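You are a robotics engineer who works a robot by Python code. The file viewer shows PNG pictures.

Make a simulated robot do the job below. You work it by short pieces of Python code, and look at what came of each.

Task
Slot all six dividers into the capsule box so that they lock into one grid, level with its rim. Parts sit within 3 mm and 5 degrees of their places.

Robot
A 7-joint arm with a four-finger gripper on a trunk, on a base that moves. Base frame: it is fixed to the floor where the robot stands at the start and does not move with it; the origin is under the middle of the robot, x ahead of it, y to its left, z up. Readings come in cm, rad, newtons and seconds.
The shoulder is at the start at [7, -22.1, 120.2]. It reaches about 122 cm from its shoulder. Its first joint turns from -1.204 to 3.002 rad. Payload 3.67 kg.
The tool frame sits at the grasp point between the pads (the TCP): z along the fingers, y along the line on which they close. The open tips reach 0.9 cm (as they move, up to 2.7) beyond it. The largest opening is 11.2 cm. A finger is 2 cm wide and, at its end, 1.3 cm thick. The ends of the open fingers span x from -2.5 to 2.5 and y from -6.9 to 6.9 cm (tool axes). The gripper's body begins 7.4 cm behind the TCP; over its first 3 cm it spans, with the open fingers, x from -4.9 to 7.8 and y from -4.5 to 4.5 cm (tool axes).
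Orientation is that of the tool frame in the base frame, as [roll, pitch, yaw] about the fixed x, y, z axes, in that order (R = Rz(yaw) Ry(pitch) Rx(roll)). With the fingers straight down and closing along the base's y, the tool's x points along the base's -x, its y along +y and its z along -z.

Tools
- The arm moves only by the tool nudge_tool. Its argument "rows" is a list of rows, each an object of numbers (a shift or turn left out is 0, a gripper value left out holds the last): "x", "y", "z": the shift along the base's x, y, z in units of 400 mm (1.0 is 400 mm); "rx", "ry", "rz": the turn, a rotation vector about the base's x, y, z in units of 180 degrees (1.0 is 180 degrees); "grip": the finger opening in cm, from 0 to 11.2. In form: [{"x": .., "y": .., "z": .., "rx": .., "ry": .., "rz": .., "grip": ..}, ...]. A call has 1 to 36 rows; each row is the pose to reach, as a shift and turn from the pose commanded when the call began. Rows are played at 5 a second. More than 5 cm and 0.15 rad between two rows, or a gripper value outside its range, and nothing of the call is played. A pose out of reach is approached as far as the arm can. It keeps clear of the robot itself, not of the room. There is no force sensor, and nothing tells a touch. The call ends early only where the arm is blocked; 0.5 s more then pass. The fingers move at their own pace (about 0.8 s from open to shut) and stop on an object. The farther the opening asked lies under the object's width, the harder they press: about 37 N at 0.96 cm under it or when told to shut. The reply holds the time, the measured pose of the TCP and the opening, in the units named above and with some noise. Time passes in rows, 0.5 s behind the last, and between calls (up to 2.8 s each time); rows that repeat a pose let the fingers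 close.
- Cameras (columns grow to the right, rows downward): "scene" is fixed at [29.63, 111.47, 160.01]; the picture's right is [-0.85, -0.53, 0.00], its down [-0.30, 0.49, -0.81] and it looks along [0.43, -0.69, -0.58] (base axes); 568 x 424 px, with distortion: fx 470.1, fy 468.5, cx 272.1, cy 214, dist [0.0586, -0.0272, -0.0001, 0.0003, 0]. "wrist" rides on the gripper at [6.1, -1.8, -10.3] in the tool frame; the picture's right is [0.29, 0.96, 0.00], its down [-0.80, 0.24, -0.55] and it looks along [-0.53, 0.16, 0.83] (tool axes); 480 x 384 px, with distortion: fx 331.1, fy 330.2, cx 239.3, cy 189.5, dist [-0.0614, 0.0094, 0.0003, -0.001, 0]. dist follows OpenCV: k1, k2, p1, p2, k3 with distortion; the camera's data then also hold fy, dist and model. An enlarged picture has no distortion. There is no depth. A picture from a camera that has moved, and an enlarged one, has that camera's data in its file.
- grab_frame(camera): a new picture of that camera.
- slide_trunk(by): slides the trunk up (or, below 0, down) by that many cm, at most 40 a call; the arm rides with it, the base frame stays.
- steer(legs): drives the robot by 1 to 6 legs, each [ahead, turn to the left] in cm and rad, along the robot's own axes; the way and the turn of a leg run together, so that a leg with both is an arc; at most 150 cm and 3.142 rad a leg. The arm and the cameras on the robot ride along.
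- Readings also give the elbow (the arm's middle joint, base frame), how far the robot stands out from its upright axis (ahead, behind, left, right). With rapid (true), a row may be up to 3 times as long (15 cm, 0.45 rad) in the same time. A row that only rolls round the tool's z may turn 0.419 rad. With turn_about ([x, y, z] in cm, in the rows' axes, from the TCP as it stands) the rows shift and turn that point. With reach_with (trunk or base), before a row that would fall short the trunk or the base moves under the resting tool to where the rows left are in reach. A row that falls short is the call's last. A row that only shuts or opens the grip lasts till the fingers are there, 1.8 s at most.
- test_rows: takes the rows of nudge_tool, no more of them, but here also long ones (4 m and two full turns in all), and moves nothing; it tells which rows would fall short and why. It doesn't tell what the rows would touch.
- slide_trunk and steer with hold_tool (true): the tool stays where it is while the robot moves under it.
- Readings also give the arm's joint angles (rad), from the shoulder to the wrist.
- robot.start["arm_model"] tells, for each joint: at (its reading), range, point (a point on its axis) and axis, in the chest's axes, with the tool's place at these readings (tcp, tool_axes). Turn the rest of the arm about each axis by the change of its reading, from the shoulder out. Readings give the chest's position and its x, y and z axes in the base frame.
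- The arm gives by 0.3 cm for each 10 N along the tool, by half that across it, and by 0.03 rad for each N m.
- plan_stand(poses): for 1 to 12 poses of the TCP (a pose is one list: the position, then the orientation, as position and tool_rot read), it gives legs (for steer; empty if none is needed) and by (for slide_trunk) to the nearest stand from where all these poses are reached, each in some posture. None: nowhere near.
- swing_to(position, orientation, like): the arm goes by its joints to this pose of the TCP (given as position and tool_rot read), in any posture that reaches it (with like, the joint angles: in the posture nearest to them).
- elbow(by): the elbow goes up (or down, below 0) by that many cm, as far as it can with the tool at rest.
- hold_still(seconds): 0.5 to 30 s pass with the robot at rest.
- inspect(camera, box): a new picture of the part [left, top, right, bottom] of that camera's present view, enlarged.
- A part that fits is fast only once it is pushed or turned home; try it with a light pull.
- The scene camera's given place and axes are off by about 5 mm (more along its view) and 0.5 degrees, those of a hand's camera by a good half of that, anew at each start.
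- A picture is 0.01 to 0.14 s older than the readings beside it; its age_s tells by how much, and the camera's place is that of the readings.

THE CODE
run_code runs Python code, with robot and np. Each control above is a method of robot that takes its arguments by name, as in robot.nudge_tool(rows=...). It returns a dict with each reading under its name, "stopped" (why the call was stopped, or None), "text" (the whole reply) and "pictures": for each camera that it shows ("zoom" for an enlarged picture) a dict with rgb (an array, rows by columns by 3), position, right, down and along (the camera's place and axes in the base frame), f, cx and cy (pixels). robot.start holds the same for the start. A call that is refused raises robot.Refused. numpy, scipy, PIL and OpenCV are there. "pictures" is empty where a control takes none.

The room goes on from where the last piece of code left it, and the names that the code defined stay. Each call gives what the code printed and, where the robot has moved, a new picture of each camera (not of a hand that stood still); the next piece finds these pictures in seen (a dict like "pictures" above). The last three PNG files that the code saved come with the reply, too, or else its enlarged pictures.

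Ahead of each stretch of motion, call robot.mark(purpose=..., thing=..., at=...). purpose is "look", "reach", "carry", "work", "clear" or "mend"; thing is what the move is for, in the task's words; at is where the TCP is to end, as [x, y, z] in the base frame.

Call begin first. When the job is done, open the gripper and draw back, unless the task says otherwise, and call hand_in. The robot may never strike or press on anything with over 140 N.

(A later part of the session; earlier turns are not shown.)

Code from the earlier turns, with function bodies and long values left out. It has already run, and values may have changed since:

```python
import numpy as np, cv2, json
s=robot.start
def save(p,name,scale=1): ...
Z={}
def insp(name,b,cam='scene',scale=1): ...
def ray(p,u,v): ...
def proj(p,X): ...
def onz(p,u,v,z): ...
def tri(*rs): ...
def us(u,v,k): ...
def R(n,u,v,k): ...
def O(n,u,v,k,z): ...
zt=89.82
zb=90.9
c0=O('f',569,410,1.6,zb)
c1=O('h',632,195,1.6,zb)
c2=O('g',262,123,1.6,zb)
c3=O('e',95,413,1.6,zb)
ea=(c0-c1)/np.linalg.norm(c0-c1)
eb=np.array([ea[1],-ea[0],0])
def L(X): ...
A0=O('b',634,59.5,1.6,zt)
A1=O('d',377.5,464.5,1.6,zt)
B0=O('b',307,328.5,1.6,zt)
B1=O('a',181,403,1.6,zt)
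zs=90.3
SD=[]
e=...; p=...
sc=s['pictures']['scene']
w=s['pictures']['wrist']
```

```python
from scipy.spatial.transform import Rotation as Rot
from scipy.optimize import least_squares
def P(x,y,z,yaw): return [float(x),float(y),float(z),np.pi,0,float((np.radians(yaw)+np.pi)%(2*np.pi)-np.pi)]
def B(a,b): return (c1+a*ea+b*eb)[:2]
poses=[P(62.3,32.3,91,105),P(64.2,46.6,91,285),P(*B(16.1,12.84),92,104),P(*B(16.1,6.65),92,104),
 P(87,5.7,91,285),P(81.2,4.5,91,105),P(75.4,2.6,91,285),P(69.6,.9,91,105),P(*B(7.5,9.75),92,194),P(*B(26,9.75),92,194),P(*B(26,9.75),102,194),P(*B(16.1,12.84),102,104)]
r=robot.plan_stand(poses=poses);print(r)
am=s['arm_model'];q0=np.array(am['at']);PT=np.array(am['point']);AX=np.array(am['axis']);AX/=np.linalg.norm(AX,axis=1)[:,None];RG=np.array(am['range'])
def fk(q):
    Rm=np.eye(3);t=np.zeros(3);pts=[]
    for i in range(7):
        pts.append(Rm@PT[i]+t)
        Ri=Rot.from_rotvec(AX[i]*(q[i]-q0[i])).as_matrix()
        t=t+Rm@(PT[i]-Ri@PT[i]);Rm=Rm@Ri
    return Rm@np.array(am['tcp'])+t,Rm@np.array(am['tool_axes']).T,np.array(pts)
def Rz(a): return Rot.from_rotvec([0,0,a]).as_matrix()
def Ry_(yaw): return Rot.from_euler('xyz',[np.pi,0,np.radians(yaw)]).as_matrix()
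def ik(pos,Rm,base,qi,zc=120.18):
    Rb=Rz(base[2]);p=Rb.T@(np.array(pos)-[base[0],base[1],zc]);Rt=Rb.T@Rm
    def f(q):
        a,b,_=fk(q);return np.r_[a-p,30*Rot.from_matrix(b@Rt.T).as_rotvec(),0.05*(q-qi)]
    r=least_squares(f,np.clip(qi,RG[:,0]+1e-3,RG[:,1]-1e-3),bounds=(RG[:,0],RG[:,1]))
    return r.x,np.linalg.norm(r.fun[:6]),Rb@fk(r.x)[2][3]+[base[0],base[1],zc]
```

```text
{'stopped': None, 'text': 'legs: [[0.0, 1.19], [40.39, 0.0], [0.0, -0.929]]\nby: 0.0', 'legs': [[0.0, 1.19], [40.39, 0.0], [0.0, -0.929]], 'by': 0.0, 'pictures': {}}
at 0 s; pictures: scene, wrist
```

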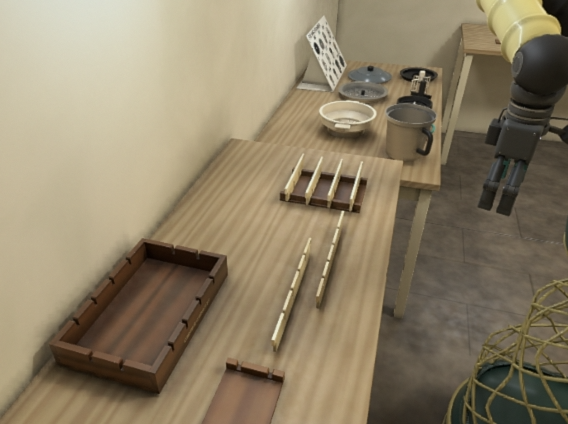

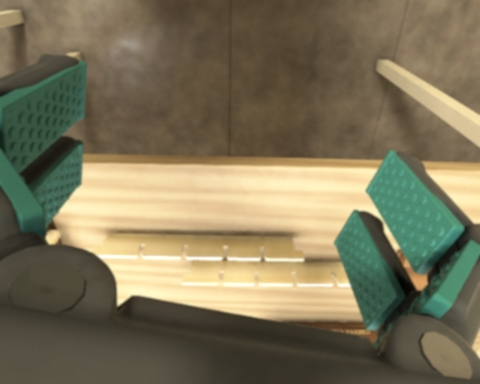

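```python
seq=[(62.3,32.3,91,105),(*B(16.1,12.84),92,104),(64.2,46.6,91,285),(*B(16.1,6.65),92,104),(87,5.7,91,285),(*B(26,9.75),92,194),(81.2,4.5,91,105),(*B(20.3,9.75),92,194),(75.4,2.6,91,285),(*B(14,9.75),92,194),(69.6,.9,91,105),(*B(7.5,9.75),92,194)]
for base in [(13,35,.26),(11,29,.6),(9,23,1.19)]:
    print(base);q=q0.copy();cur=None
    for x,y,z,yaw in seq:
        if cur is None:
            a,b,_=fk(q);cur=np.r_[Rz(base[2])@a+[base[0],base[1],120.18],180+np.degrees(base[2])]
        tgt=np.array([x,y,z,yaw])
        for t in np.linspace(0,1,8)[1:]:
            c=cur+(tgt-cur)*t;q,e,el=ik(c[:3],Ry_(c[3]),base,q)
        cur=tgt;print('  ',tgt,q,round(e,2),el.round(0))
```

```text
(13, 35, 0.26)
   [ 62.3  32.3  91.  105. ] [ 2.002  0.828  0.901  2.445  1.498  1.133 -0.036] 0.0 [ 68. -11. 134.]
   [ 89.382  66.864  92.    104.   ] [ 1.764  0.177  1.151  1.363  1.85   1.242 -0.456] 0.0 [ 76.  23. 129.]
   [ 64.2  46.6  91.  285. ] [ 1.956  0.486  0.996  2.262  1.571  1.071 -3.002] 1.41 [ 74.   6. 136.]
   [ 83.38   65.349  92.    104.   ] [ 1.971  0.114  0.891  1.546  2.065  1.007 -0.41 ] 0.0 [ 73.  25. 138.]
   [ 87.    5.7  91.  285. ] [ 2.261 -0.049 -0.576  1.938  0.881 -0.616 -2.713] 0.0 [ 66.  27. 151.]
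   [ 83.963  75.707  92.    194.   ] [ 2.166 -0.401  0.374  1.293 -0.134 -0.828  0.64 ] 0.0 [ 60.  47. 144.]
   [ 81.2   4.5  91.  105. ] [ 2.46   0.25  -0.377  2.075  0.153 -0.353  0.979] 0.0 [ 62.  10. 157.]
   [ 85.358  70.18   92.    194.   ] [ 2.2   -0.342  0.346  1.394 -0.127 -0.772  0.581] 0.0 [ 61.  44. 146.]
   [ 75.4   2.6  91.  285. ] [ 2.677  0.693 -0.238  2.198 -1.113 -0.525 -1.099] 0.0 [ 54. -12. 154.]
   [ 86.9    64.072  92.    194.   ] [ 2.232 -0.287  0.297  1.486 -0.098 -0.718  0.495] 0.0 [ 61.  41. 148.]
   [ 69.6   0.9  91.  105. ] [ 2.566  0.304 -0.493  2.315  0.194 -0.188  0.807] 0.0 [ 58.   6. 160.]
   [ 88.491  57.769  92.    194.   ] [ 2.252 -0.216  0.255  1.562 -0.105 -0.676  0.424] 0.0 [ 62.  38. 149.]
(11, 29, 0.6)
   [ 62.3  32.3  91.  105. ] [ 2.544  0.07  -0.087  2.512  2.862  0.03  -1.065] 0.0 [ 58.  30. 161.]
   [ 89.382  66.864  92.    104.   ] [ 2.171  0.026  0.213  1.446  2.862  0.757 -0.909] 0.0 [ 67.  40. 147.]
   [ 64.2  46.6  91.  285. ] [ 2.254  0.586  0.584  2.295  1.699  0.811 -3.002] 0.0 [ 75.  13. 146.]
   [ 83.38   65.349  92.    104.   ] [ 2.209  0.125  0.357  1.617  2.58   0.718 -0.65 ] 0.0 [ 68.  35. 148.]
   [ 87.    5.7  91.  285. ] [ 2.324  0.202 -0.78   2.035  0.909 -0.554 -2.761] 0.0 [ 68.  26. 153.]
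   [ 83.963  75.707  92.    194.   ] [ 2.163 -0.401 -0.131  1.367  0.455 -0.832  0.303] 0.0 [ 53.  55. 144.]
   [ 81.2   4.5  91.  105. ] [ 2.452  0.286 -0.753  2.167  0.799 -0.395  0.395] 0.0 [ 66.  19. 156.]
   [ 85.358  70.18   92.    194.   ] [ 2.199 -0.351 -0.14   1.469  0.463 -0.777  0.219] 0.0 [ 54.  53. 146.]
   [ 75.4   2.6  91.  285. ] [ 2.789  0.58  -0.719  2.287 -0.675 -0.257 -1.453] 0.0 [ 61.  -1. 159.]
   [ 86.9    64.072  92.    194.   ] [ 2.233 -0.266 -0.13   1.564  0.413 -0.712  0.166] 0.0 [ 56.  49. 148.]
   [ 69.6   0.9  91.  105. ] [ 2.655  0.418 -0.841  2.4    0.744 -0.162  0.261] 0.0 [ 62.   9. 160.]
   [ 88.491  57.769  92.    194.   ] [ 2.259 -0.192 -0.154  1.644  0.398 -0.663  0.085] 0.0 [ 58.  46. 150.]
(9, 23, 1.19)
   [ 62.3  32.3  91.  105. ] [ 2.713  0.465 -0.733  2.513  2.862  0.093 -1.206] 4.17 [ 64.  32. 160.]
   [ 89.382  66.864  92.    104.   ] [ 2.379  0.5   -0.25   1.645  2.862  0.643 -0.931] 0.0 [ 69.  43. 150.]
   [ 64.2  46.6  91.  285. ] [ 2.8    0.754 -0.304  2.438  1.673  0.545 -2.957] 0.0 [ 72.  22. 154.]
   [ 83.38   65.349  92.    104.   ] [ 2.432  0.443 -0.264  1.802  2.862  0.551 -0.878] 0.0 [ 66.  43. 153.]
   [ 87.    5.7  91.  285. ] [ 2.575  0.652 -1.384  2.07   0.964 -0.555 -2.935] 0.0 [ 72.  28. 153.]
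   [ 83.963  75.707  92.    194.   ] [ 1.931 -0.237 -0.945  1.587  1.177 -1.063 -0.188] 0.0 [ 42.  70. 136.]
   [ 81.2   4.5  91.  105. ] [ 2.03   0.563 -1.402  2.193  1.474 -1.012 -0.195] 0.0 [ 75.  45. 138.]
   [ 85.358  70.18   92.    194.   ] [ 1.939 -0.211 -0.974  1.672  1.213 -1.053 -0.308] 0.0 [ 43.  69. 137.]
   [ 75.4   2.6  91.  285. ] [ 2.94   0.648 -1.566  2.301  0.812 -0.276 -3.002] 0.0 [ 67.  16. 159.]
   [ 86.9    64.072  92.    194.   ] [ 2.024 -0.115 -0.907  1.75   1.143 -0.947 -0.394] 0.0 [ 47.  67. 141.]
   [ 69.6   0.9  91.  105. ] [ 2.168  0.647 -1.493  2.4    1.563 -0.923 -0.526] 0.0 [ 76.  39. 142.]
   [ 88.491  57.769  92.    194.   ] [ 2.017 -0.072 -0.965  1.815  1.194 -0.954 -0.535] 0.0 [ 49.  66. 141.]
at 0 s; pictures: none, as the robot has not moved
```

```python
robot.mark(purpose='reach',thing='first long divider',at=[62.1,33.2,92])
r=robot.steer(legs=[[0,1.25],[35,0],[0,-0.99]])
print(r['text'])
```

```text
time_s: 8.0
position: [36.47, 69.35, 114.88]
tool_rot: [-3.141, -0.001, -2.908]
gripper_width: 11.21
joint angles: [2.08, -0.094, 1.616, 2.004, 2.035, 1.36, -1.082]
elbow: [65.43, 31.81, 145.38]
trunk travel left (down, up): [-65.0, 19.0]
robot x, y, heading: [11.26, 33.26, 0.232]
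stands out: [61.5, 28.0, 37.5, 30.0]
chest position: [11.64, 33.04, 120.27]
chest axes: [[0.9728, 0.2318, -0.0002], [-0.2318, 0.9728, -0.0002], [0.0001, 0.0002, 1.0]]
at 8 s; pictures: scene, wrist
```

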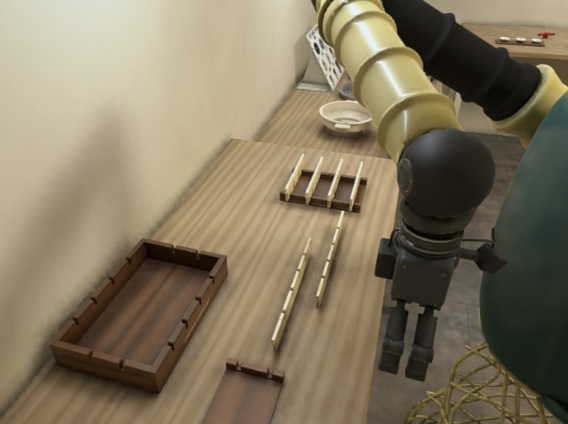

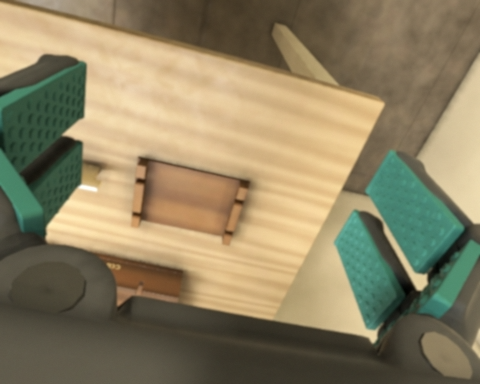

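```python
def pose(n=12):
    ps=[];Rs=[];g=[];qs=[]
    for i in range(n):
        r=robot.grab_frame(camera='wrist')
        ps.append(r['position']);Rs.append(r['tool_rot']);g.append(r['gripper_width']);qs.append(r['joint angles'])
    Rm=Rot.from_euler('xyz',Rs)
    return np.mean(ps,0),Rm.mean().as_matrix(),np.mean(g),np.std(ps,0),np.std((Rm*Rm.mean().inv()).as_rotvec(),0),np.mean(qs,0),r
r=robot.grab_frame(camera='wrist');print(r.keys());print(r['text'])
o=pose();print(o[:6])
p=o[6]['pictures']['wrist'];Rt=Rot.from_euler('xyz',o[6]['tool_rot']).as_matrix()
print(Rt.T@(p['position']-o[6]['position']),Rt.T@p['right'],Rt.T@p['down'],Rt.T@p['along'])
insp('w3',[60,140,200,252],'wrist',scale=1.8)
insp('w4',[90,220,210,316],'wrist',scale=1.8)
insp('p',[360,290,460,390],scale=1.6)
```

```text
dict_keys(['stopped', 'text', 'taken', 'pictures'])
taken
Traceback (most recent call last):
  File "code13", line 10, in <module>
    o=pose();print(o[:6])
  File "code13", line 6, in pose
    ps.append(r['position']);Rs.append(r['tool_rot']);g.append(r['gripper_width']);qs.append(r['joint angles'])
              ~^^^^^^^^^^^^
KeyError: 'position'
at 8 s; pictures: none, as the robot has not moved
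```

```python
for i in range(4):
    r=robot.grab_frame(camera='wrist');p=r['pictures']['wrist'];print(r['taken'] if i==0 else '',p['position'],np.round(p['right'],4).tolist(),np.round(p['along'],4).tolist(),p['age_s'])
p=seen['wrist'];print(p['position'],p['right'].tolist(),p['along'].tolist())
insp('w3',[60,140,200,252],'wrist',scale=1.8)
insp('w4',[90,220,210,316],'wrist',scale=1.8)
insp('p',[360,290,460,390],scale=1.6)
print(Z['w3']['position'],Z['w4']['position'])
```

```text
[ 30.76  66.39 125.15] [-0.502, 0.8649, 0.0019] [0.4783, 0.2794, -0.8325] 0.116
 [ 30.76  66.39 125.15] [-0.502, 0.8649, 0.0019] [0.4783, 0.2794, -0.8325] 0.116
 [ 30.76  66.39 125.15] [-0.502, 0.8649, 0.0019] [0.4783, 0.2794, -0.8325] 0.116
 [ 30.76  66.39 125.15] [-0.502, 0.8649, 0.0019] [0.4783, 0.2794, -0.8325] 0.116
[ 30.76  66.39 125.15] [-0.502, 0.8649, 0.0019] [0.4783, 0.2794, -0.8325]
[ 30.76  66.39 125.15] [ 30.76  66.39 125.15]
at 8 s; pictures: w3.png, w4.png, p.png
```

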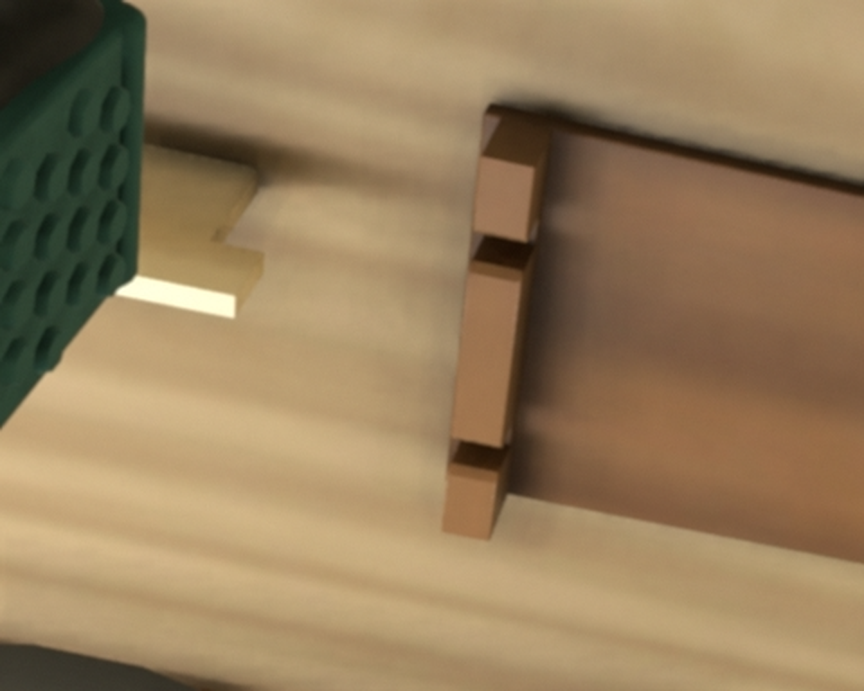

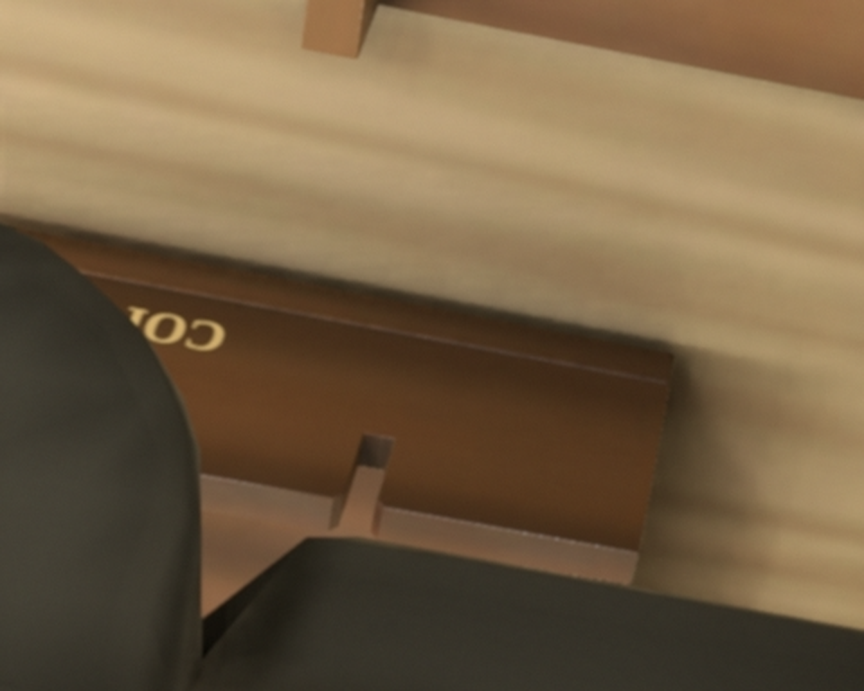

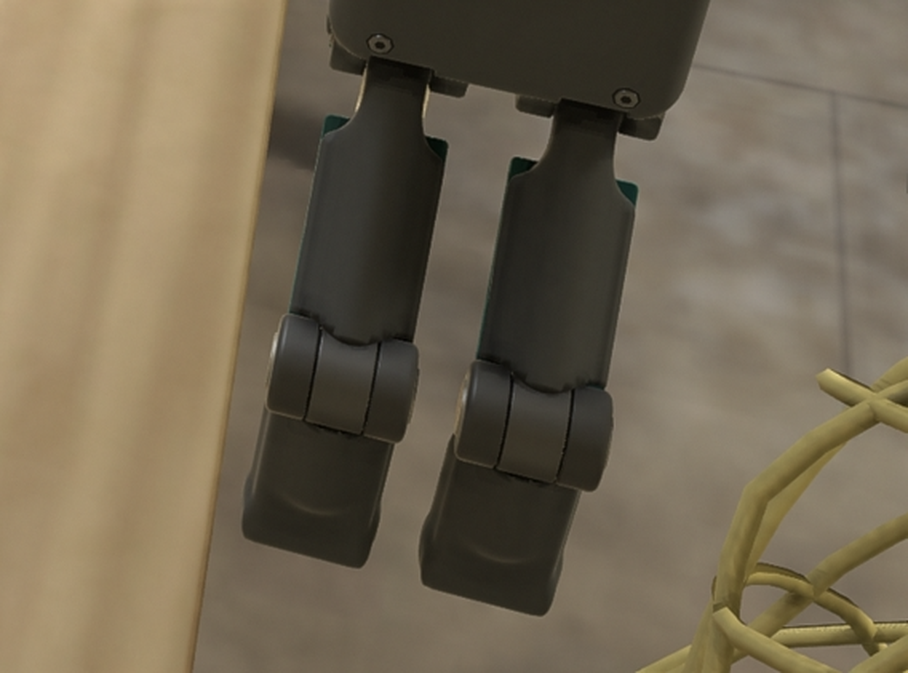

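```python
print('B +y top near',tri(R('a',195,405,1.6),R('w3',236,296,1.8)))
print('B +y top far',tri(R('a',167,401,1.6),R('w3',234,317,1.8)))
print('B +y ear bottom near',tri(R('a',194,465,1.6),R('w3',263,254,1.8)))
print('rack top',tri(R('c',284,110,1.6),R('w3',444,531,1.8)))
print('rack top',tri(R('c',266,153,1.6),R('w3',489,538,1.8)))
print('rack top',tri(R('c',773,232,1.6),R('w3',481,156,1.8)))
print('rack top',tri(R('c',758,276,1.6),R('w3',532,163,1.8)))
print('box top',tri(R('f',569,410,1.6),R('w4',639,552,1.8)))
print('box seam',tri(R('f',607,577,1.6),R('w4',668,382,1.8)))
print('box bottom',tri(R('f',612,603,1.6),R('w4',673,352,1.8)))
for pp,pos,rot in [(s['pictures']['wrist'],s['position'],s['tool_rot']),(seen['wrist'],[36.47, 69.35, 114.88],[-3.141, -0.001, -2.908])]:
    Rt=Rot.from_euler('xyz',rot).as_matrix()
    print(Rt.T@(pp['position']-pos),Rt.T@pp['right'],Rt.T@pp['down'],Rt.T@pp['along'])
```

```text
B +y top near (array([59.512, 62.357, 90.37 ]), [0.0395897639918024, 0.03958976399180195])
B +y top far (array([60.047, 62.49 , 90.33 ]), [0.07410914365812545, 0.07410914365811097])
B +y ear bottom near (array([59.54 , 62.351, 88.678]), [0.05394327861217002, 0.05394327861216029])
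rack top (array([65.85 , 68.427, 87.791]), [0.03579326281553089, 0.03579326281551819])
rack top (array([65.577, 69.46 , 87.71 ]), [0.04616364451745482, 0.04616364451744229])
rack top (array([55.475, 65.539, 87.769]), [0.07324241699996786, 0.07324241699996392])
rack top (array([55.229, 66.534, 87.606]), [0.04407939287506686, 0.04407939287507331])
box top (array([72.568, 79.694, 91.573]), [0.013341670352498683, 0.013341670352529327])
box seam (array([72.617, 79.677, 86.576]), [0.04583201775563433, 0.04583201775563192])
box bottom (array([72.674, 79.655, 85.624]), [0.004835692906684287, 0.00483569290666058])
[  6.241  -1.692 -10.151] [ 0.286  0.958 -0.003] [-0.797  0.236 -0.556] [-0.533  0.161  0.831]
[  6.25   -1.564 -10.263] [ 0.288  0.958 -0.002] [-0.797  0.239 -0.555] [-0.531  0.162  0.832]
at 8 s; pictures: none, as the robot has not moved
```

```python
src=r'''
import numpy as np, cv2
from scipy.spatial.transform import Rotation as Rot
from scipy.optimize import least_squares
from scipy.ndimage import map_coordinates, gaussian_filter
from PIL import Image
PAR={};PRI={}
def addp(n,v,sig):
    PAR[n]=np.atleast_1d(np.array(v,float));PRI[n]=(PAR[n].copy(),np.ones_like(PAR[n])*np.array(sig,float))
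def rv(v): return cv2.Rodrigues(np.array(v,float))[0]
def prism(prof,t,M=np.eye(3),o=np.zeros(3)):
    prof=np.array(prof);n=len(prof)
    V=np.zeros((2*n,3));V[:n,0]=V[n:,0]=prof[:,0];V[:n,2]=V[n:,2]=prof[:,1];V[:n,1]=-t/2;V[n:,1]=t/2
    return V@M.T+o
def cuts(cs,w,ch,ztop,zbot,sg):
    # going along direction sg (+1: increasing a); cut opens at ztop, ends at zbot
    out=[];d=np.sign(zbot-ztop)
    for c in (cs if sg>0 else cs[::-1]):
        out+=[(c-sg*(w/2+ch),ztop),(c-sg*w/2,ztop+d*ch),(c-sg*w/2,zbot),(c+sg*w/2,zbot),(c+sg*w/2,ztop+d*ch),(c+sg*(w/2+ch),ztop)]
    return out
def geom(kind,p):
    if kind in('long','short'):
        h=p['h'][0];t=p['t'][0];eh=p['eh'][0];el=p['el'][0];ch=p['ch'][0];w=p['sw'][0];cb=p['cb'][0]
        Lh=p['Ll' if kind=='long' else 'Ls'][0]/2
        pr=[(-Lh,h),(-Lh,h-eh),(-Lh+el,h-eh),(-Lh+el,cb),(-Lh+el+cb,0)]
        if kind=='short': pr+=cuts(p['sb'],w,ch,0,p['sd'][0],1)
        pr+=[(Lh-el-cb,0),(Lh-el,cb),(Lh-el,h-eh),(Lh,h-eh),(Lh,h)]
        if kind=='long': pr+=cuts(p['sa'],w,ch,h,h-p['sd'][0],-1)
        return [prism(pr,t)]
    L,W,H,wt,fl,nd,nw,ch=[p[k][0] for k in('L','W','H','wt','fl','nd','nw','nch')]
    out=[]
    for sg in(-1,1):
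        pr=[(-L/2,H),(-L/2,fl),(L/2,fl),(L/2,H)]+cuts(p['sa'],nw,ch,H,H-nd,-1)
        out.append(prism(pr,wt,o=np.array([0,sg*(W-wt)/2,0])))
    M=np.array([[0,1,0],[-1,0,0],[0,0,1.]])
    for sg in(-1,1):
        a=W/2-wt;pr=[(-a,H),(-a,fl),(a,fl),(a,H)]+cuts(p['sb'],nw,ch,H,H-nd,-1)
        out.append(prism(pr,wt,M,np.array([sg*(L-wt)/2,0,0])))
    out.append(prism([(-L/2,fl),(-L/2,0),(L/2,0),(L/2,fl)],W))
    return out
def edges_of(prs):
    E=[];k=0
    for V in prs:
        n=len(V)//2
        for i in range(n):
            j=(i+1)%n;E+=[(k+i,k+j),(k+n+i,k+n+j),(k+i,k+n+i)]
        k+=2*n
    return np.array(E)
OBJ={}  # name -> (kind, function p -> (R,t))
def world(name,p):
    kind,fn=OBJ[name];Rm,t=fn(p);return [V@Rm.T+t for V in geom(kind,p)]
def hidden(o,X,prs):
    D=X-o;dist=np.linalg.norm(D,axis=1);D=D/dist[:,None];hid=np.zeros(len(X),bool)
    for V in prs:
        n=len(V)//2;e=V[n]-V[0];t=np.linalg.norm(e);e=e/t
        u=V[1]-V[0];u/=np.linalg.norm(u);w=np.cross(e,u);M=np.array([u,w,e])
        pr=((V[:n]-V[0])@M.T)[:,:2];ol=M@(o-V[0]);Dl=D@M.T
        A=pr;Bq=np.roll(pr,-1,0)
        with np.errstate(all='ignore'):
            for zz in(0,t):
                s=(zz-ol[2])/Dl[:,2];Q=ol[:2]+s[:,None]*Dl[:,:2]
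                c=((A[None,:,1]>Q[:,None,1])!=(Bq[None,:,1]>Q[:,None,1]))&(Q[:,None,0]<(Bq[:,0]-A[:,0])[None]*(Q[:,None,1]-A[None,:,1])/(Bq[:,1]-A[:,1])[None]+A[None,:,0])
                hid|=(c.sum(1)%2==1)&(s>0)&(s<dist-0.03)
            ed=Bq-A;den=Dl[:,0:1]*ed[None,:,1]-Dl[:,1:2]*ed[None,:,0];q=A-ol[:2]
            s=(q[:,0]*ed[:,1]-q[:,1]*ed[:,0])[None]/den;r=(q[None,:,0]*Dl[:,1:2]-q[None,:,1]*Dl[:,0:1])/den
            z=ol[2]+s*Dl[:,2:3]
            hid|=((r>=0)&(r<=1)&(z>=0)&(z<=t)&(s>0)&(s<dist[:,None]-0.03)).any(1)
    return hid
def cam(v,p):
    pic=v['pic'];C=np.array([pic['right'],pic['down'],pic['along']],float).T
    u,_,vt=np.linalg.svd(C);C=u@vt;o=np.array(pic['position'],float)
    c=p['cs'] if v['cam']=='scene' else p['cw']
    o=o+C@c[:3];C=C@rv(c[3:])
    if v.get('stop'):
        n=p['n_'+v['stop']];T=STOP[v['stop']][0];Rn=rv(n[3:]);o=T+n[:3]+Rn@(o-T);C=Rn@C
    return o,C
STOP={}
def toolpose(stop,p):
    n=p['n_'+stop];T,Rm=STOP[stop];return rv(n[3:])@Rm,T+n[:3]
def pj(v,X,p,oc=None):
    o,C=oc or cam(v,p);pic=v['pic'];Y=(np.atleast_2d(X)-o)@C;x=Y[:,0]/Y[:,2];y=Y[:,1]/Y[:,2]
    if pic.get('dist') is not None:
        k1,k2,p1,p2,k3=pic['dist'];r2=x*x+y*y;k=1+k1*r2+k2*r2*r2+k3*r2**3
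        x,y=x*k+2*p1*x*y+p2*(r2+2*x*x),y*k+p1*(r2+2*y*y)+2*p2*x*y
    return np.stack([pic['f']*x+pic['cx'],pic.get('fy',pic['f'])*y+pic['cy']],1)
def vray(v,u,w,p=None):
    p=p or PAR;o,C=cam(v,p);pic=v['pic']
    if pic.get('dist') is not None:
        K=np.array([[pic['f'],0,pic['cx']],[0,pic['fy'],pic['cy']],[0,0,1]]);x,y=cv2.undistortPoints(np.array([[[u,w]]],float),K,np.array(pic['dist'],float))[0,0]
    else: x=(u-pic['cx'])/pic['f'];y=(w-pic['cy'])/pic['f']
    d=C@np.array([x,y,1]);return o,d/np.linalg.norm(d)
def samples(v,p,step=8,margin=3):
    o,C=cam(v,p);W={n:world(n,p) for n in v['objs']};allp=sum(W.values(),[]);H_,W_=v['pic']['rgb'].shape[:2];out=[]
    for n,prs in W.items():
        V=np.vstack(prs);E=edges_of(prs);front=((V-o)@C[:,2])>1.5;U=pj(v,V,p,(o,C));I=[];T=[]
        for k,(i,j) in enumerate(E):
            if not(front[i] or front[j]):continue
            l=np.linalg.norm(U[i]-U[j]) if front[i] and front[j] else 3000
            if l<2*margin+1: continue
            m=int(min(max(1,(l-2*margin)//step),400));ts=(margin+(np.arange(m)+.5)*(l-2*margin)/m)/l
            I+=[k]*m;T+=list(ts)
        if not I: continue
        I=np.array(I);T=np.array(T);X=V[E[I,0]]*(1-T[:,None])+V[E[I,1]]*T[:,None];u=pj(v,X,p,(o,C))
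        Y=(X-o)@C
        ok=(Y[:,2]>1.5)&(np.abs(Y[:,:2]).max(1)<1.2*Y[:,2])&(u[:,0]>4)&(u[:,1]>4)&(u[:,0]<W_-5)&(u[:,1]<H_-5)
        I,T,X,u=I[ok],T[ok],X[ok],u[ok]
        if len(I)==0: continue
        ok=~hidden(o,X,allp);I,T,X,u=I[ok],T[ok],X[ok],u[ok]
        if len(I)==0: continue
        d=V[E[I,1]]-V[E[I,0]];d=pj(v,X+1e-3*d,p,(o,C))-u;d/=np.linalg.norm(d,axis=1)[:,None]
        out.append(dict(obj=n,i=E[I,0],j=E[I,1],t=T,u=u,d=d,n=np.stack([-d[:,1],d[:,0]],1)))
    return out
def handmask(v):
    if 'mask' in v: return v['mask']
    im=gaussian_filter(v['pic']['rgb'].astype(float),(1.5,1.5,0));r,g,b=im[...,0],im[...,1],im[...,2]
    m=((g>r*1.12)&(g>r+4))|((r<115)&(r-b<0.22*r+3)&(r<g*1.1+2))
    m=cv2.morphologyEx(m.astype(np.uint8),cv2.MORPH_OPEN,np.ones((7,7),np.uint8))
    m=cv2.dilate(m,np.ones((13,13),np.uint8))
    for poly in v.get('block',[]): cv2.fillPoly(m,[np.array(poly,np.int32)],1)
    v['mask']=m>0;return v['mask']
def match(v,p,rng=6,thr=2.0):
    if 'sm' not in v: v['sm']=gaussian_filter(v['pic']['rgb'].astype(float),(.8,.8,0))
    im=v['sm'];mk=handmask(v);S=samples(v,p);ss=np.arange(-rng-1,rng+1.01,.5);obs=[]
    for a in S:
        u,n,d=a['u'],a['n'],a['d'];prof=0
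        for k in(-2,-1,0,1,2):
            Q=u[:,None]+n[:,None]*ss[None,:,None]+k*d[:,None]
            prof=prof+np.stack([map_coordinates(im[...,c],[Q[...,1],Q[...,0]],order=1,mode='nearest') for c in range(3)],-1)/5
        g=np.linalg.norm(prof[:,2:]-prof[:,:-2],axis=2)/np.sqrt(3);s2=ss[1:-1]
        pk=(g[:,1:-1]>=g[:,:-2])&(g[:,1:-1]>g[:,2:])&(g[:,1:-1]>thr)&(g[:,1:-1]>0.25*g.max(1)[:,None])
        sc=np.where(pk,np.sqrt(g[:,1:-1])*np.exp(-.5*(s2[1:-1]/(.55*rng))**2),0);k=sc.argmax(1)+1;r=np.arange(len(u))
        ok=(sc.max(1)>0)&~mk[u[:,1].round().astype(int),u[:,0].round().astype(int)]
        y0,y1,y2=g[r,k-1],g[r,k],g[r,k+1];off=s2[k]+.5*.5*(y0-y2)/np.minimum(y0-2*y1+y2,-1e-6)
        if ok.any(): obs.append(dict(obj=a['obj'],i=a['i'][ok],j=a['j'][ok],t=a['t'][ok],m=(u+n*off[:,None])[ok],n=n[ok],w=np.clip(y1[ok]/8,.3,1)))
    v['obs']=obs
VIEW={};EXTRA=[]
def resid(v,p,cache):
    oc=cam(v,p);out=[]
    for a in v.get('obs',[]):
        if a['obj'] not in cache: cache[a['obj']]=np.vstack(world(a['obj'],p))
        V=cache[a['obj']];X=V[a['i']]*(1-a['t'][:,None])+V[a['j']]*a['t'][:,None]
        out.append(((pj(v,X,p,oc)-a['m'])*a['n']).sum(1)*a['w'])
    return np.concatenate(out) if out else np.zeros(0)
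def solve(views,free,it=4,sig=2.0,c=1.0):
    def setp(x):
        p=dict(PAR);k=0
        for n in free: m=len(PAR[n]);p[n]=x[k:k+m];k+=m
        return p
    x=np.concatenate([PAR[n] for n in free]);x0=np.concatenate([PRI[n][0] for n in free]);sg=np.concatenate([PRI[n][1] for n in free])
    def f(x):
        p=setp(x);ca={};return np.concatenate([resid(VIEW[v],p,ca) for v in views]+[np.zeros(0)]),np.concatenate([e(p) for e in EXTRA]+[np.zeros(0)])
    for i in range(it):
        r,e=f(x);J=np.zeros((len(r),len(x)));Je=np.zeros((len(e),len(x)))
        if i%2==0:
            for k in range(len(x)):
                y=x.copy();y[k]+=1e-5;r2,e2=f(y);J[:,k]=(r2-r)/1e-5;Je[:,k]=(e2-e)/1e-5
            J0,Je0=J,Je
        J,Je=J0,Je0
        w=1/(1+(r/c)**2)/sig**2;Hs=J.T@(J*w[:,None])+np.diag(1/sg**2)+Je.T@Je
        x=x-np.linalg.solve(Hs,J.T@(w*r)+(x-x0)/sg**2+Je.T@e)
    p=setp(x);sd=np.sqrt(np.diag(np.linalg.inv(Hs)));k=0
    for n in free: PAR[n]=p[n].copy();m=len(PAR[n]);SDV[n]=sd[k:k+m];k+=m
    return float(np.median(np.abs(f(x)[0]))) if len(r) else 0
SDV={}
def fit(views,free,rngs=(8,5,3),rematch=None):
    for g in rngs:
        for v in (views if rematch is None else rematch): match(VIEW[v],PAR,g)
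        m=solve(views,free,c=max(.7,g/4))
    return m
def draw(name,k=1.6,obs=False,objs=None):
    v=VIEW[name];im=np.array(Image.fromarray(v['pic']['rgb']).resize((int(v['pic']['rgb'].shape[1]*k),int(v['pic']['rgb'].shape[0]*k)),Image.LANCZOS))
    vv=dict(v);vv['objs']=objs or v['objs']
    for a in samples(vv,PAR,step=3,margin=0):
        for u in a['u']: cv2.circle(im,tuple(int(round(((q+.5)*k-.5)*8)) for q in u),6,(255,0,0),-1,cv2.LINE_AA,3)
    if obs:
        for a in v.get('obs',[]):
            for u in a['m']: cv2.circle(im,tuple(int(round(((q+.5)*k-.5)*8)) for q in u),9,(0,80,255),-1,cv2.LINE_AA,3)
    return im
def sheet(names,fn,k=1.2,cols=2,**kw):
    ims=[draw(n,k,**kw) for n in names];h=max(i.shape[0] for i in ims);w=max(i.shape[1] for i in ims);rows=-(-len(ims)//cols)
    S=np.zeros((h*rows,w*cols,3),np.uint8)
    for q,i in enumerate(ims): S[q//cols*h:q//cols*h+i.shape[0],q%cols*w:q%cols*w+i.shape[1]]=i
    Image.fromarray(S).save(fn)
'''
open('vis.py','w').write(src);exec(src)
for n,v,sg in [('h',4.8,.2),('t',.58,.05),('eh',1.72,.2),('el',1.2,.2),('ch',.2,.05),('sw',.7,.1),('cb',.15,.1),('Ll',32.0,.5),('Ls',21.2,.5),('sd',2.45,.2),
  ('sa',[-8.64,-2.02,4.16,9.84],.3),('sb',[-3.98,2.21],.3),('L',32.28,.5),('W',21.26,.5),('H',5.85,.3),('wt',1.17,.1),('fl',.95,.2),('nd',1.75,.2),('nw',.7,.1),('nch',.18,.05),('zt',85.03,2),('zr',.45,.3)]: addp(n,v,sg)
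addp('cs',np.zeros(6),[.5,.5,1,.008,.008,.008]);addp('cw',np.zeros(6),[.25,.25,.4,.005,.005,.005])
def flat(name,kind,x,y,yaw,rack=False):
    addp('p_'+name,[x,y,np.radians(yaw)],[2,2,.1])
    OBJ[name]=(kind,lambda p:(rv([0,0,p['p_'+name][2]]),np.array([*p['p_'+name][:2],p['zt'][0]+(p['zr'][0] if rack else 0)])))
flat('box','box',*((c0+c1+c2+c3)/4)[:2],104.18)
flat('A','long',*((A0+A1)/2)[:2],105.3);flat('B','long',*((B0+B1)/2)[:2],285.4)
for i,(p_,q_) in enumerate(SD): flat('S%d'%(i+1),'short',*((p_+q_)/2)[:2],105.35 if i%2==0 else 285.35,True)
def addstop(name,pic,sp=.04,sr=.0012):
    C=np.array([pic['right'],pic['down'],pic['along']],float).T;u,_,vt=np.linalg.svd(C);C=u@vt
    Rt=C@CT.T;STOP[name]=(np.array(pic['position'])-Rt@OT,Rt);addp('n_'+name,np.zeros(6),[sp]*3+[sr]*3)
CT=np.array([[.287,.958,-.0025],[-.797,.2375,-.5555],[-.532,.1615,.8315]]).T;u,_,vt=np.linalg.svd(CT);CT=u@vt;OT=np.array([6.2,-1.68,-10.23])
addstop('s0',s['pictures']['wrist']);addstop('s1',seen['wrist'])
ALL=['box','A','B','S1','S2','S3','S4']
for n in 'abdefghijklm': VIEW[n]=dict(pic=Z[n],cam='scene',objs=ALL,mask=np.zeros(Z[n]['rgb'].shape[:2],bool))
for n,st in [('w1','s0'),('w2','s0'),('w3','s1'),('w4','s1')]: VIEW[n]=dict(pic=Z[n],cam='wrist',stop=st,objs=ALL)
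DIM=['h','t','eh','el','ch','sw','cb','Ll','Ls','sd','sa','sb','L','W','H','wt','fl','nd','nw','nch','zr']
POS=['p_'+n for n in ALL]
import time;t0=time.time()
print(fit(list('abdefghijklm'),DIM+POS,(5,3)),time.time()-t0)
for n in DIM+POS: print(n,PAR[n],SDV[n])
sheet(['a','b','f','g'],'s1.png');sheet(['j','k','l','m'],'s2.png');sheet(['w1','w2','w3','w4'],'s3.png')
```

```text
0.14225918840188576 3.9128684997558594
h [4.935] [0.021]
t [0.582] [0.004]
eh [1.742] [0.029]
el [1.189] [0.036]
ch [0.193] [0.019]
sw [0.699] [0.03]
cb [0.151] [0.04]
Ll [32.012] [0.062]
Ls [21.217] [0.088]
sd [2.591] [0.063]
sa [-8.594 -2.006  4.183  9.875] [0.017 0.017 0.017 0.012]
sb [-3.968  2.216] [0.01  0.013]
L [32.311] [0.013]
W [21.314] [0.011]
H [5.924] [0.015]
wt [1.178] [0.006]
fl [0.982] [0.017]
nd [1.893] [0.022]
nw [0.706] [0.013]
nch [0.193] [0.009]
zr [0.662] [0.215]
p_box [87.204 66.413  1.819] [0.012 0.01  0.   ]
p_A [62.24  32.393  1.837] [0.012 0.034 0.   ]
p_B [64.157 46.782  4.982] [0.012 0.028 0.   ]
p_S1 [86.762  6.206  1.837] [0.169 0.313 0.001]
p_S2 [80.953  4.997  4.978] [0.151 0.315 0.001]
p_S3 [75.193  3.022  1.836] [0.135 0.322 0.001]
p_S4 [69.408  1.437  4.978] [0.118 0.326 0.001]
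at 8 s; pictures: s1.png, s2.png, s3.png
```

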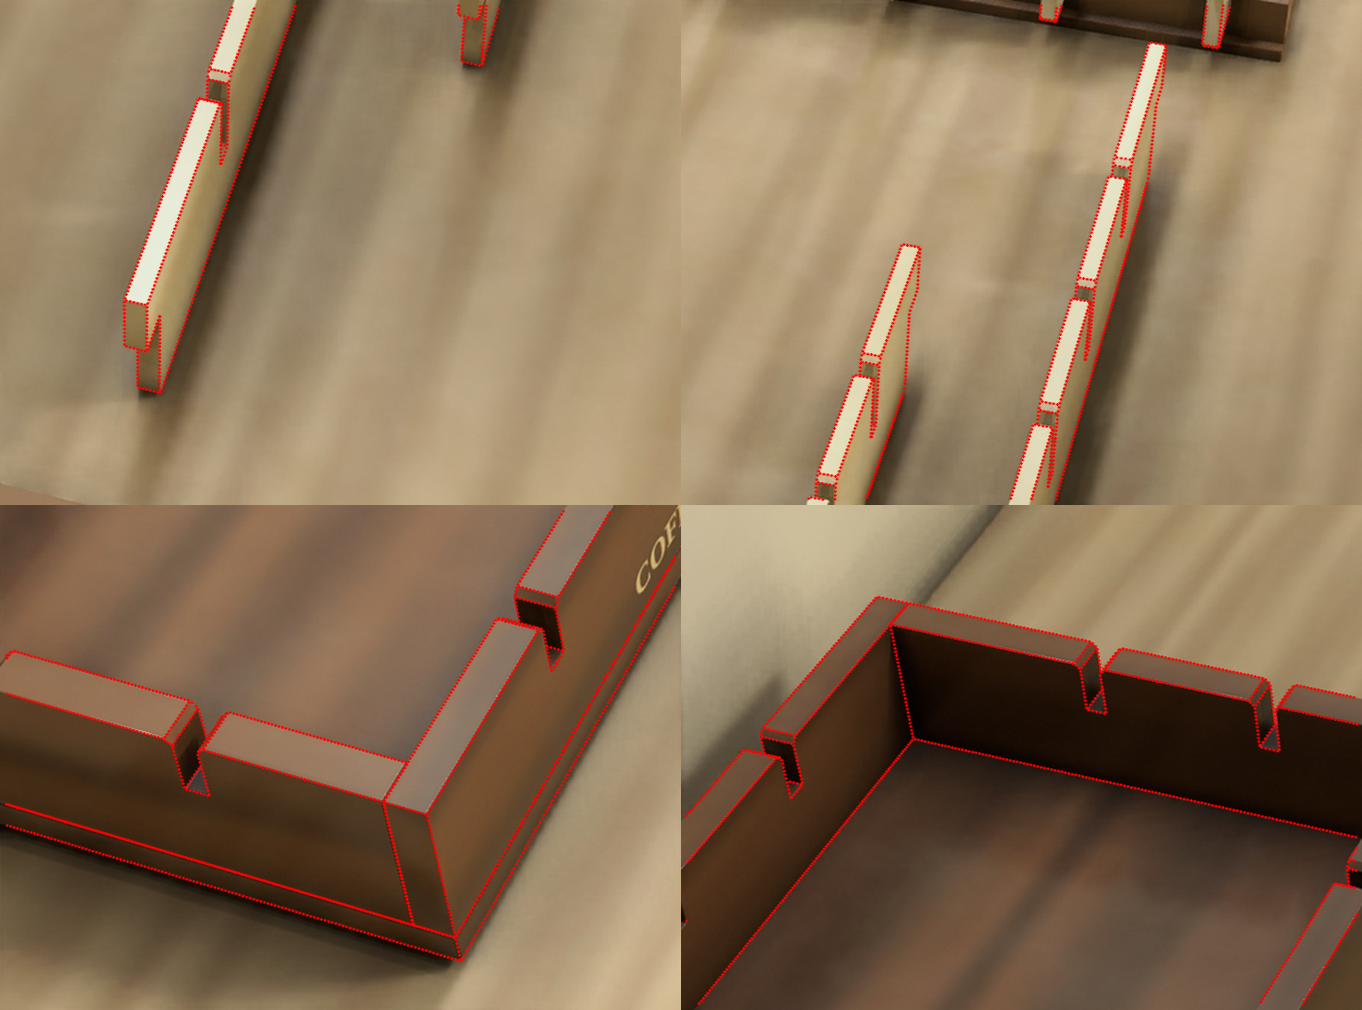

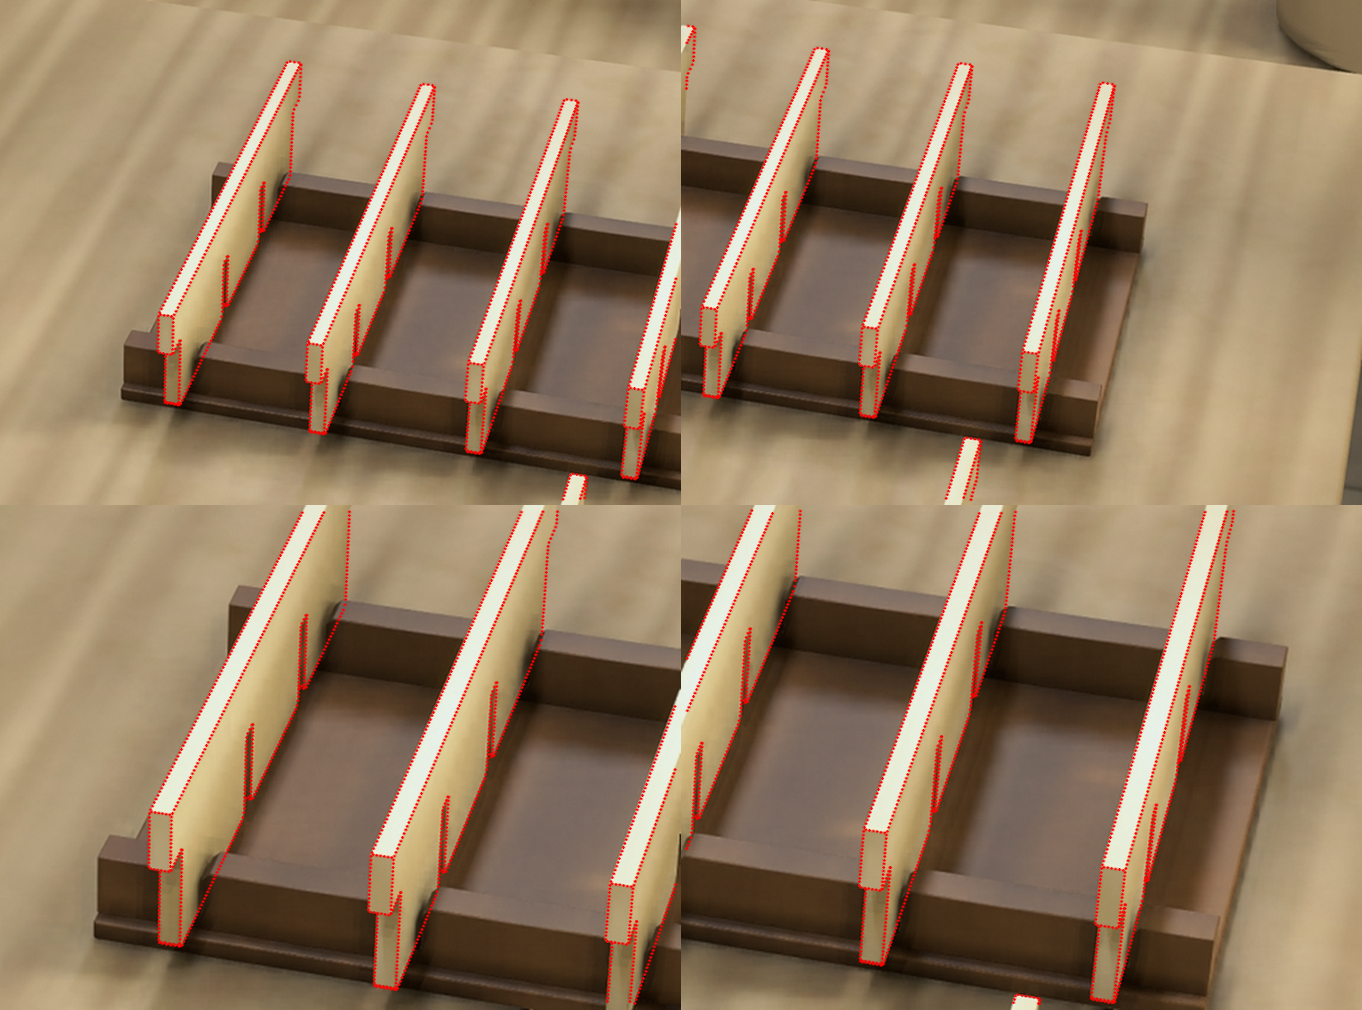

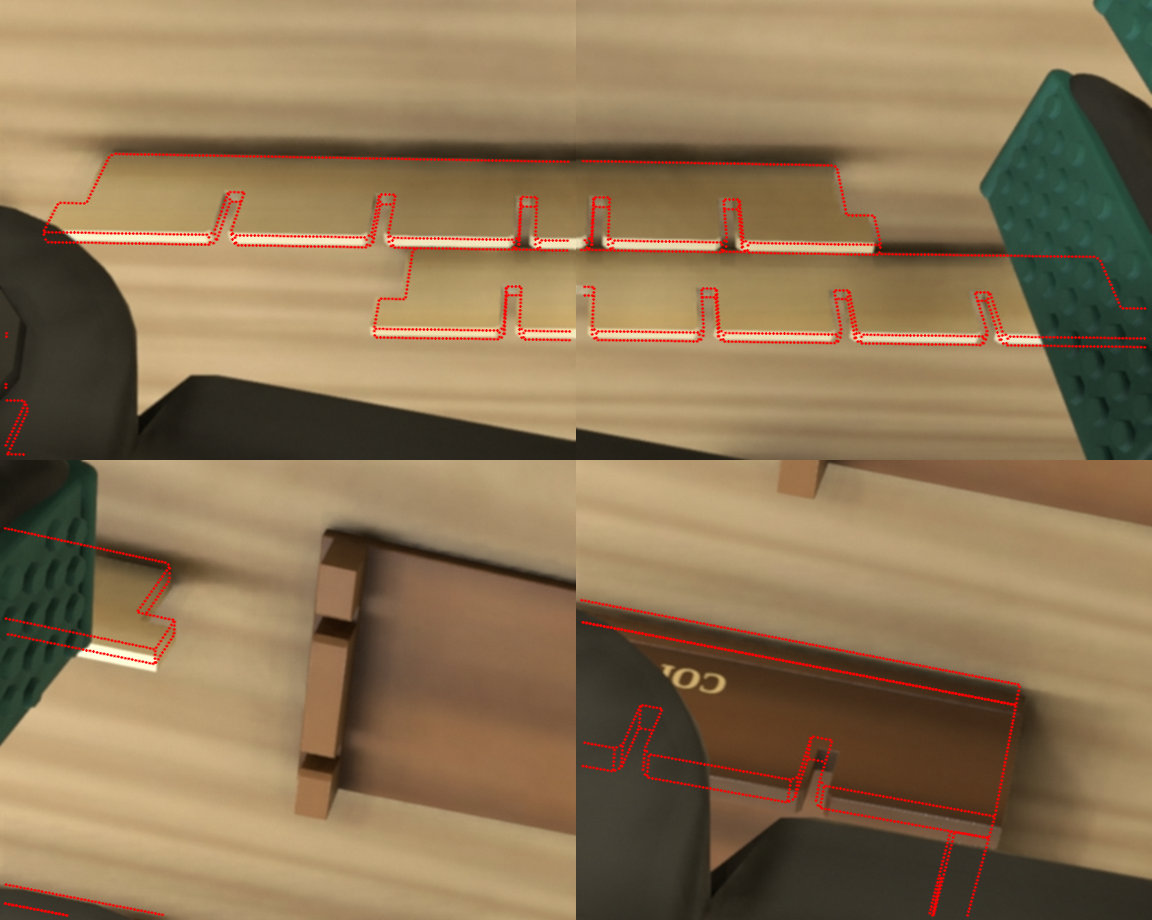

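```python
def click(view,obj,local,uv,k):
    u=np.array(us(*uv,k))
    def e(p):
        Rm,t=OBJ[obj][1](p);return (pj(VIEW[view],Rm@np.array(local(p) if callable(local) else local)+t,p)[0]-u)/.5
    return e
EXTRA[:]=[click('w4','box',lambda p:[p['L'][0]/2,p['W'][0]/2,p['H'][0]],(639,552),1.8),click('w3','B',lambda p:[-p['Ll'][0]/2,p['t'][0]/2,p['h'][0]],(234,317),1.8),
 click('w2','A',lambda p:[p['Ll'][0]/2,-p['t'][0]/2,p['h'][0]],(447,379),1.8),click('w1','B',lambda p:[p['Ll'][0]/2,p['t'][0]/2,p['h'][0]],(556,503),1.8)]
SV=list('abdefghijklm')
FREE=DIM+POS+['zt','cs','cw','n_s0','n_s1']
solve(SV,FREE);EXTRA[:]=[]
WV=['w1','w2','w3','w4']
print(fit(SV+WV,FREE,(4,3)))
for n in FREE: print(n,np.round(PAR[n],4).tolist(),SDV[n])
sheet(WV,'s3.png')
```

```text
0.15899671312976094
h [4.956] [0.021]
t [0.5893] [0.004]
eh [1.7562] [0.029]
el [1.1959] [0.035]
ch [0.1901] [0.017]
sw [0.7079] [0.023]
cb [0.1265] [0.038]
Ll [32.3102] [0.1]
Ls [21.4005] [0.102]
sd [2.5826] [0.041]
sa [-8.6801, -2.0248, 4.2235, 9.9773] [0.028 0.017 0.02  0.028]
sb [-4.0117, 2.2384] [0.016 0.014]
L [32.6421] [0.087]
W [21.538] [0.063]
H [5.9912] [0.022]
wt [1.1896] [0.007]
fl [1.0057] [0.017]
nd [1.9113] [0.022]
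nw [0.7128] [0.013]
nch [0.195] [0.009]
zr [0.7581] [0.205]
p_box [87.5465, 66.5715, 1.8167] [0.327 0.314 0.002]
p_A [62.2684, 32.2309, 1.835] [0.293 0.278 0.002]
p_B [64.2316, 46.7637, 4.9796] [0.288 0.279 0.002]
p_S1 [86.9305, 5.8483, 1.8352] [0.385 0.429 0.003]
p_S2 [81.0627, 4.6432, 4.9765] [0.371 0.425 0.003]
p_S3 [75.2423, 2.6669, 1.8345] [0.358 0.424 0.003]
p_S4 [69.3987, 1.0845, 4.9766] [0.347 0.423 0.003]
zt [84.5526] [0.339]
cs [-0.2027, 0.2042, -0.7482, 0.0003, 0.0012, 0.0016] [0.274 0.285 0.327 0.001 0.002 0.002]
cw [-0.0209, -0.0893, -0.217, 0.0058, 0.0025, 0.0017] [0.22  0.216 0.316 0.002 0.003 0.002]
n_s0 [0.0029, 0.0103, 0.0309, 0.0003, -0.0015, 0.0004] [0.039 0.04  0.039 0.001 0.001 0.001]
n_s1 [-0.003, -0.0128, -0.0303, -0.0006, 0.0017, -0.0004] [0.039 0.04  0.039 0.001 0.001 0.001]
at 8 s; pictures: s3.png
```

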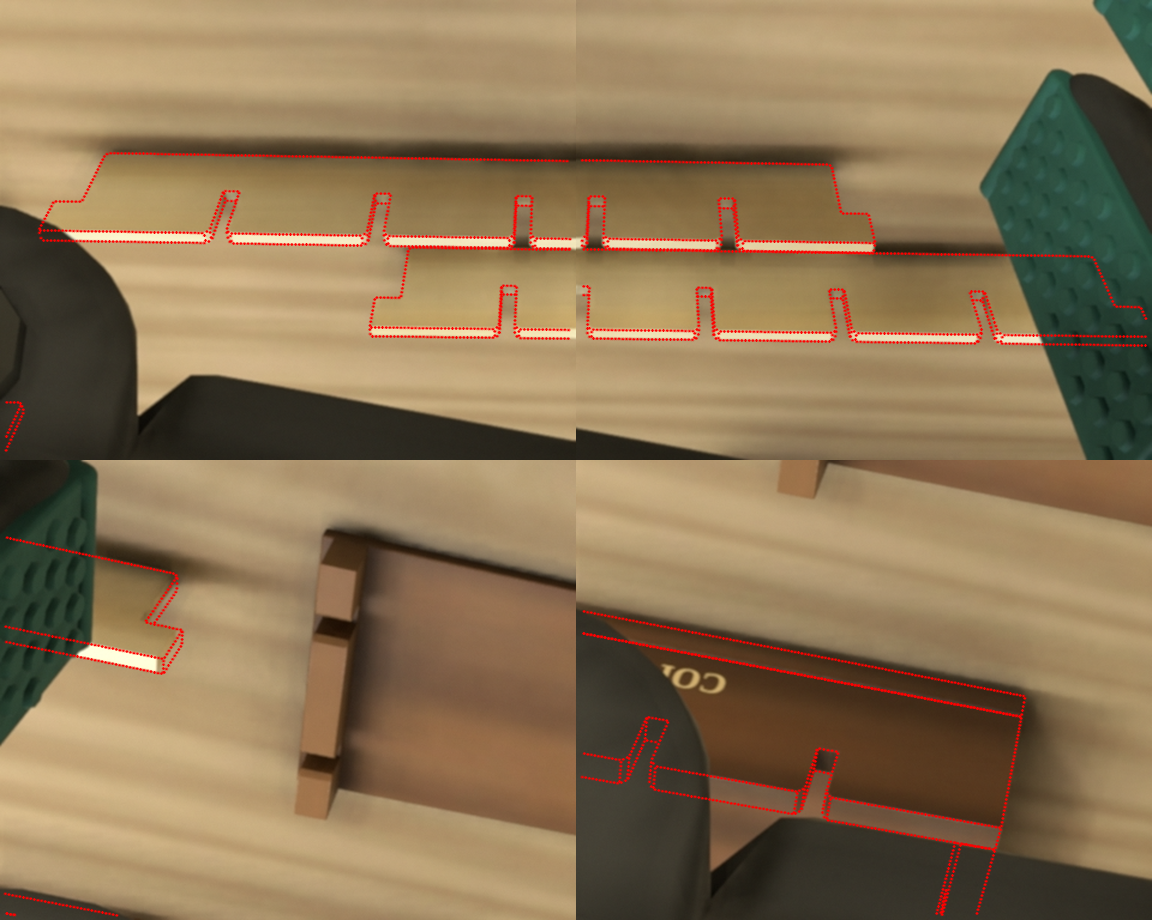

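```python
from scipy.interpolate import PchipInterpolator
CMD=dict(p=np.array([36.47,69.35,114.88]),R=Rot.from_euler('xyz',[-3.141,-0.001,-2.908]).as_matrix(),yaw=np.degrees(-2.908)+360,g=11.2)
LOG=[]
def mkrows(wps,grip=None,vmax=4.0,wmax=.125,acc=1.3,tilt=None,vend=None,gfrom=0.,hold=0):
    # wps: list of (x,y,z,yaw); corners are rounded; tilt: extra small rotation vector at the end
    W=np.array([[*CMD['p'],CMD['yaw']]]+[list(w) for w in wps],float)
    sc=np.array([1,1,1,np.radians(1)*vmax/wmax])
    def ln(D): return np.maximum(np.linalg.norm(D[:,:3],axis=1),np.abs(D[:,3])*sc[3])
    sl=np.r_[0,np.cumsum(np.maximum(ln(np.diff(W,axis=0)),1e-3))]
    Pth=PchipInterpolator(sl,W)(np.linspace(0,sl[-1],600)) if len(W)>2 else np.linspace(W[0],W[1],600)
    S=np.r_[0,np.cumsum(np.maximum(ln(np.diff(Pth,axis=0)),1e-7))];T=S[-1]
    ae=vend or acc
    v=np.minimum(vmax,np.minimum(np.sqrt(2*acc*S+1e-3),np.sqrt(2*ae*(T-S)+1e-3)))
    tt=np.r_[0,np.cumsum(np.diff(S)/(.5*(v[1:]+v[:-1])))];n=max(1,int(np.ceil(tt[-1])))
    ts=np.linspace(0,tt[-1],n+1)[1:];Q=np.stack([np.interp(ts,tt,Pth[:,k]) for k in range(4)],1)
    e0=Rot.from_matrix(CMD['R']@Ry_(CMD['yaw']).T).as_rotvec();e1=e0 if tilt is None else np.array(tilt,float)
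    out=[]
    for i,q in enumerate(Q):
        a=(i+1)/n;Rm=rv(e0*(1-a)+e1*a)@Ry_(q[3]);out.append(dict(p=q[:3],R=Rm,yaw=q[3],g=grip if (grip is not None and a>=gfrom) else CMD['g']))
    return out+[out[-1]]*hold
def torows(seq):
    rows=[]
    for a in seq:
        d=(a['p']-CMD['p'])/40;r=Rot.from_matrix(a['R']@CMD['R'].T).as_rotvec()/np.pi
        rows.append(dict(x=float(d[0]),y=float(d[1]),z=float(d[2]),rx=float(r[0]),ry=float(r[1]),rz=float(r[2]),grip=float(a['g'])))
    return rows
def play(seq,quiet=False):
    global last
    while seq:
        part,seq=seq[:36],seq[36:]
        last=robot.nudge_tool(rows=torows(part));CMD.update(part[-1]);LOG.append((dict(CMD),last))
        if last['stopped']: print('STOPPED',last['text']);return last
    Rm=Rot.from_euler('xyz',last['tool_rot']).as_matrix()
    if not quiet: print('t',last['time_s'],'pos',last['position'],'err',np.array(last['position'])-CMD['p'],'rot err',np.round(Rot.from_matrix(Rm@CMD['R'].T).as_rotvec(),4).tolist(),'grip',last['gripper_width'],'q',last['joint angles'],'elbow',last['elbow'],'trunk',last['trunk travel left (down, up)'])
    return last
def opt(name,a,z=0,b=0):
    Rm,t=OBJ[name][1](PAR);return Rm@np.array([a,b,z])+t
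g=opt('A',1.1,5);print(g)
seq=mkrows([(g[0]-1,g[1]+3,g[2]+9,112),(g[0],g[1],g[2]+5.5,105.2)],grip=3.6,tilt=[0,0,0])
print(len(seq),robot.test_rows(rows=torows(seq))['text'])
```

```text
[61.981 33.293 89.553]
16 every row is in reach
at 8 s; pictures: scene, wrist
```

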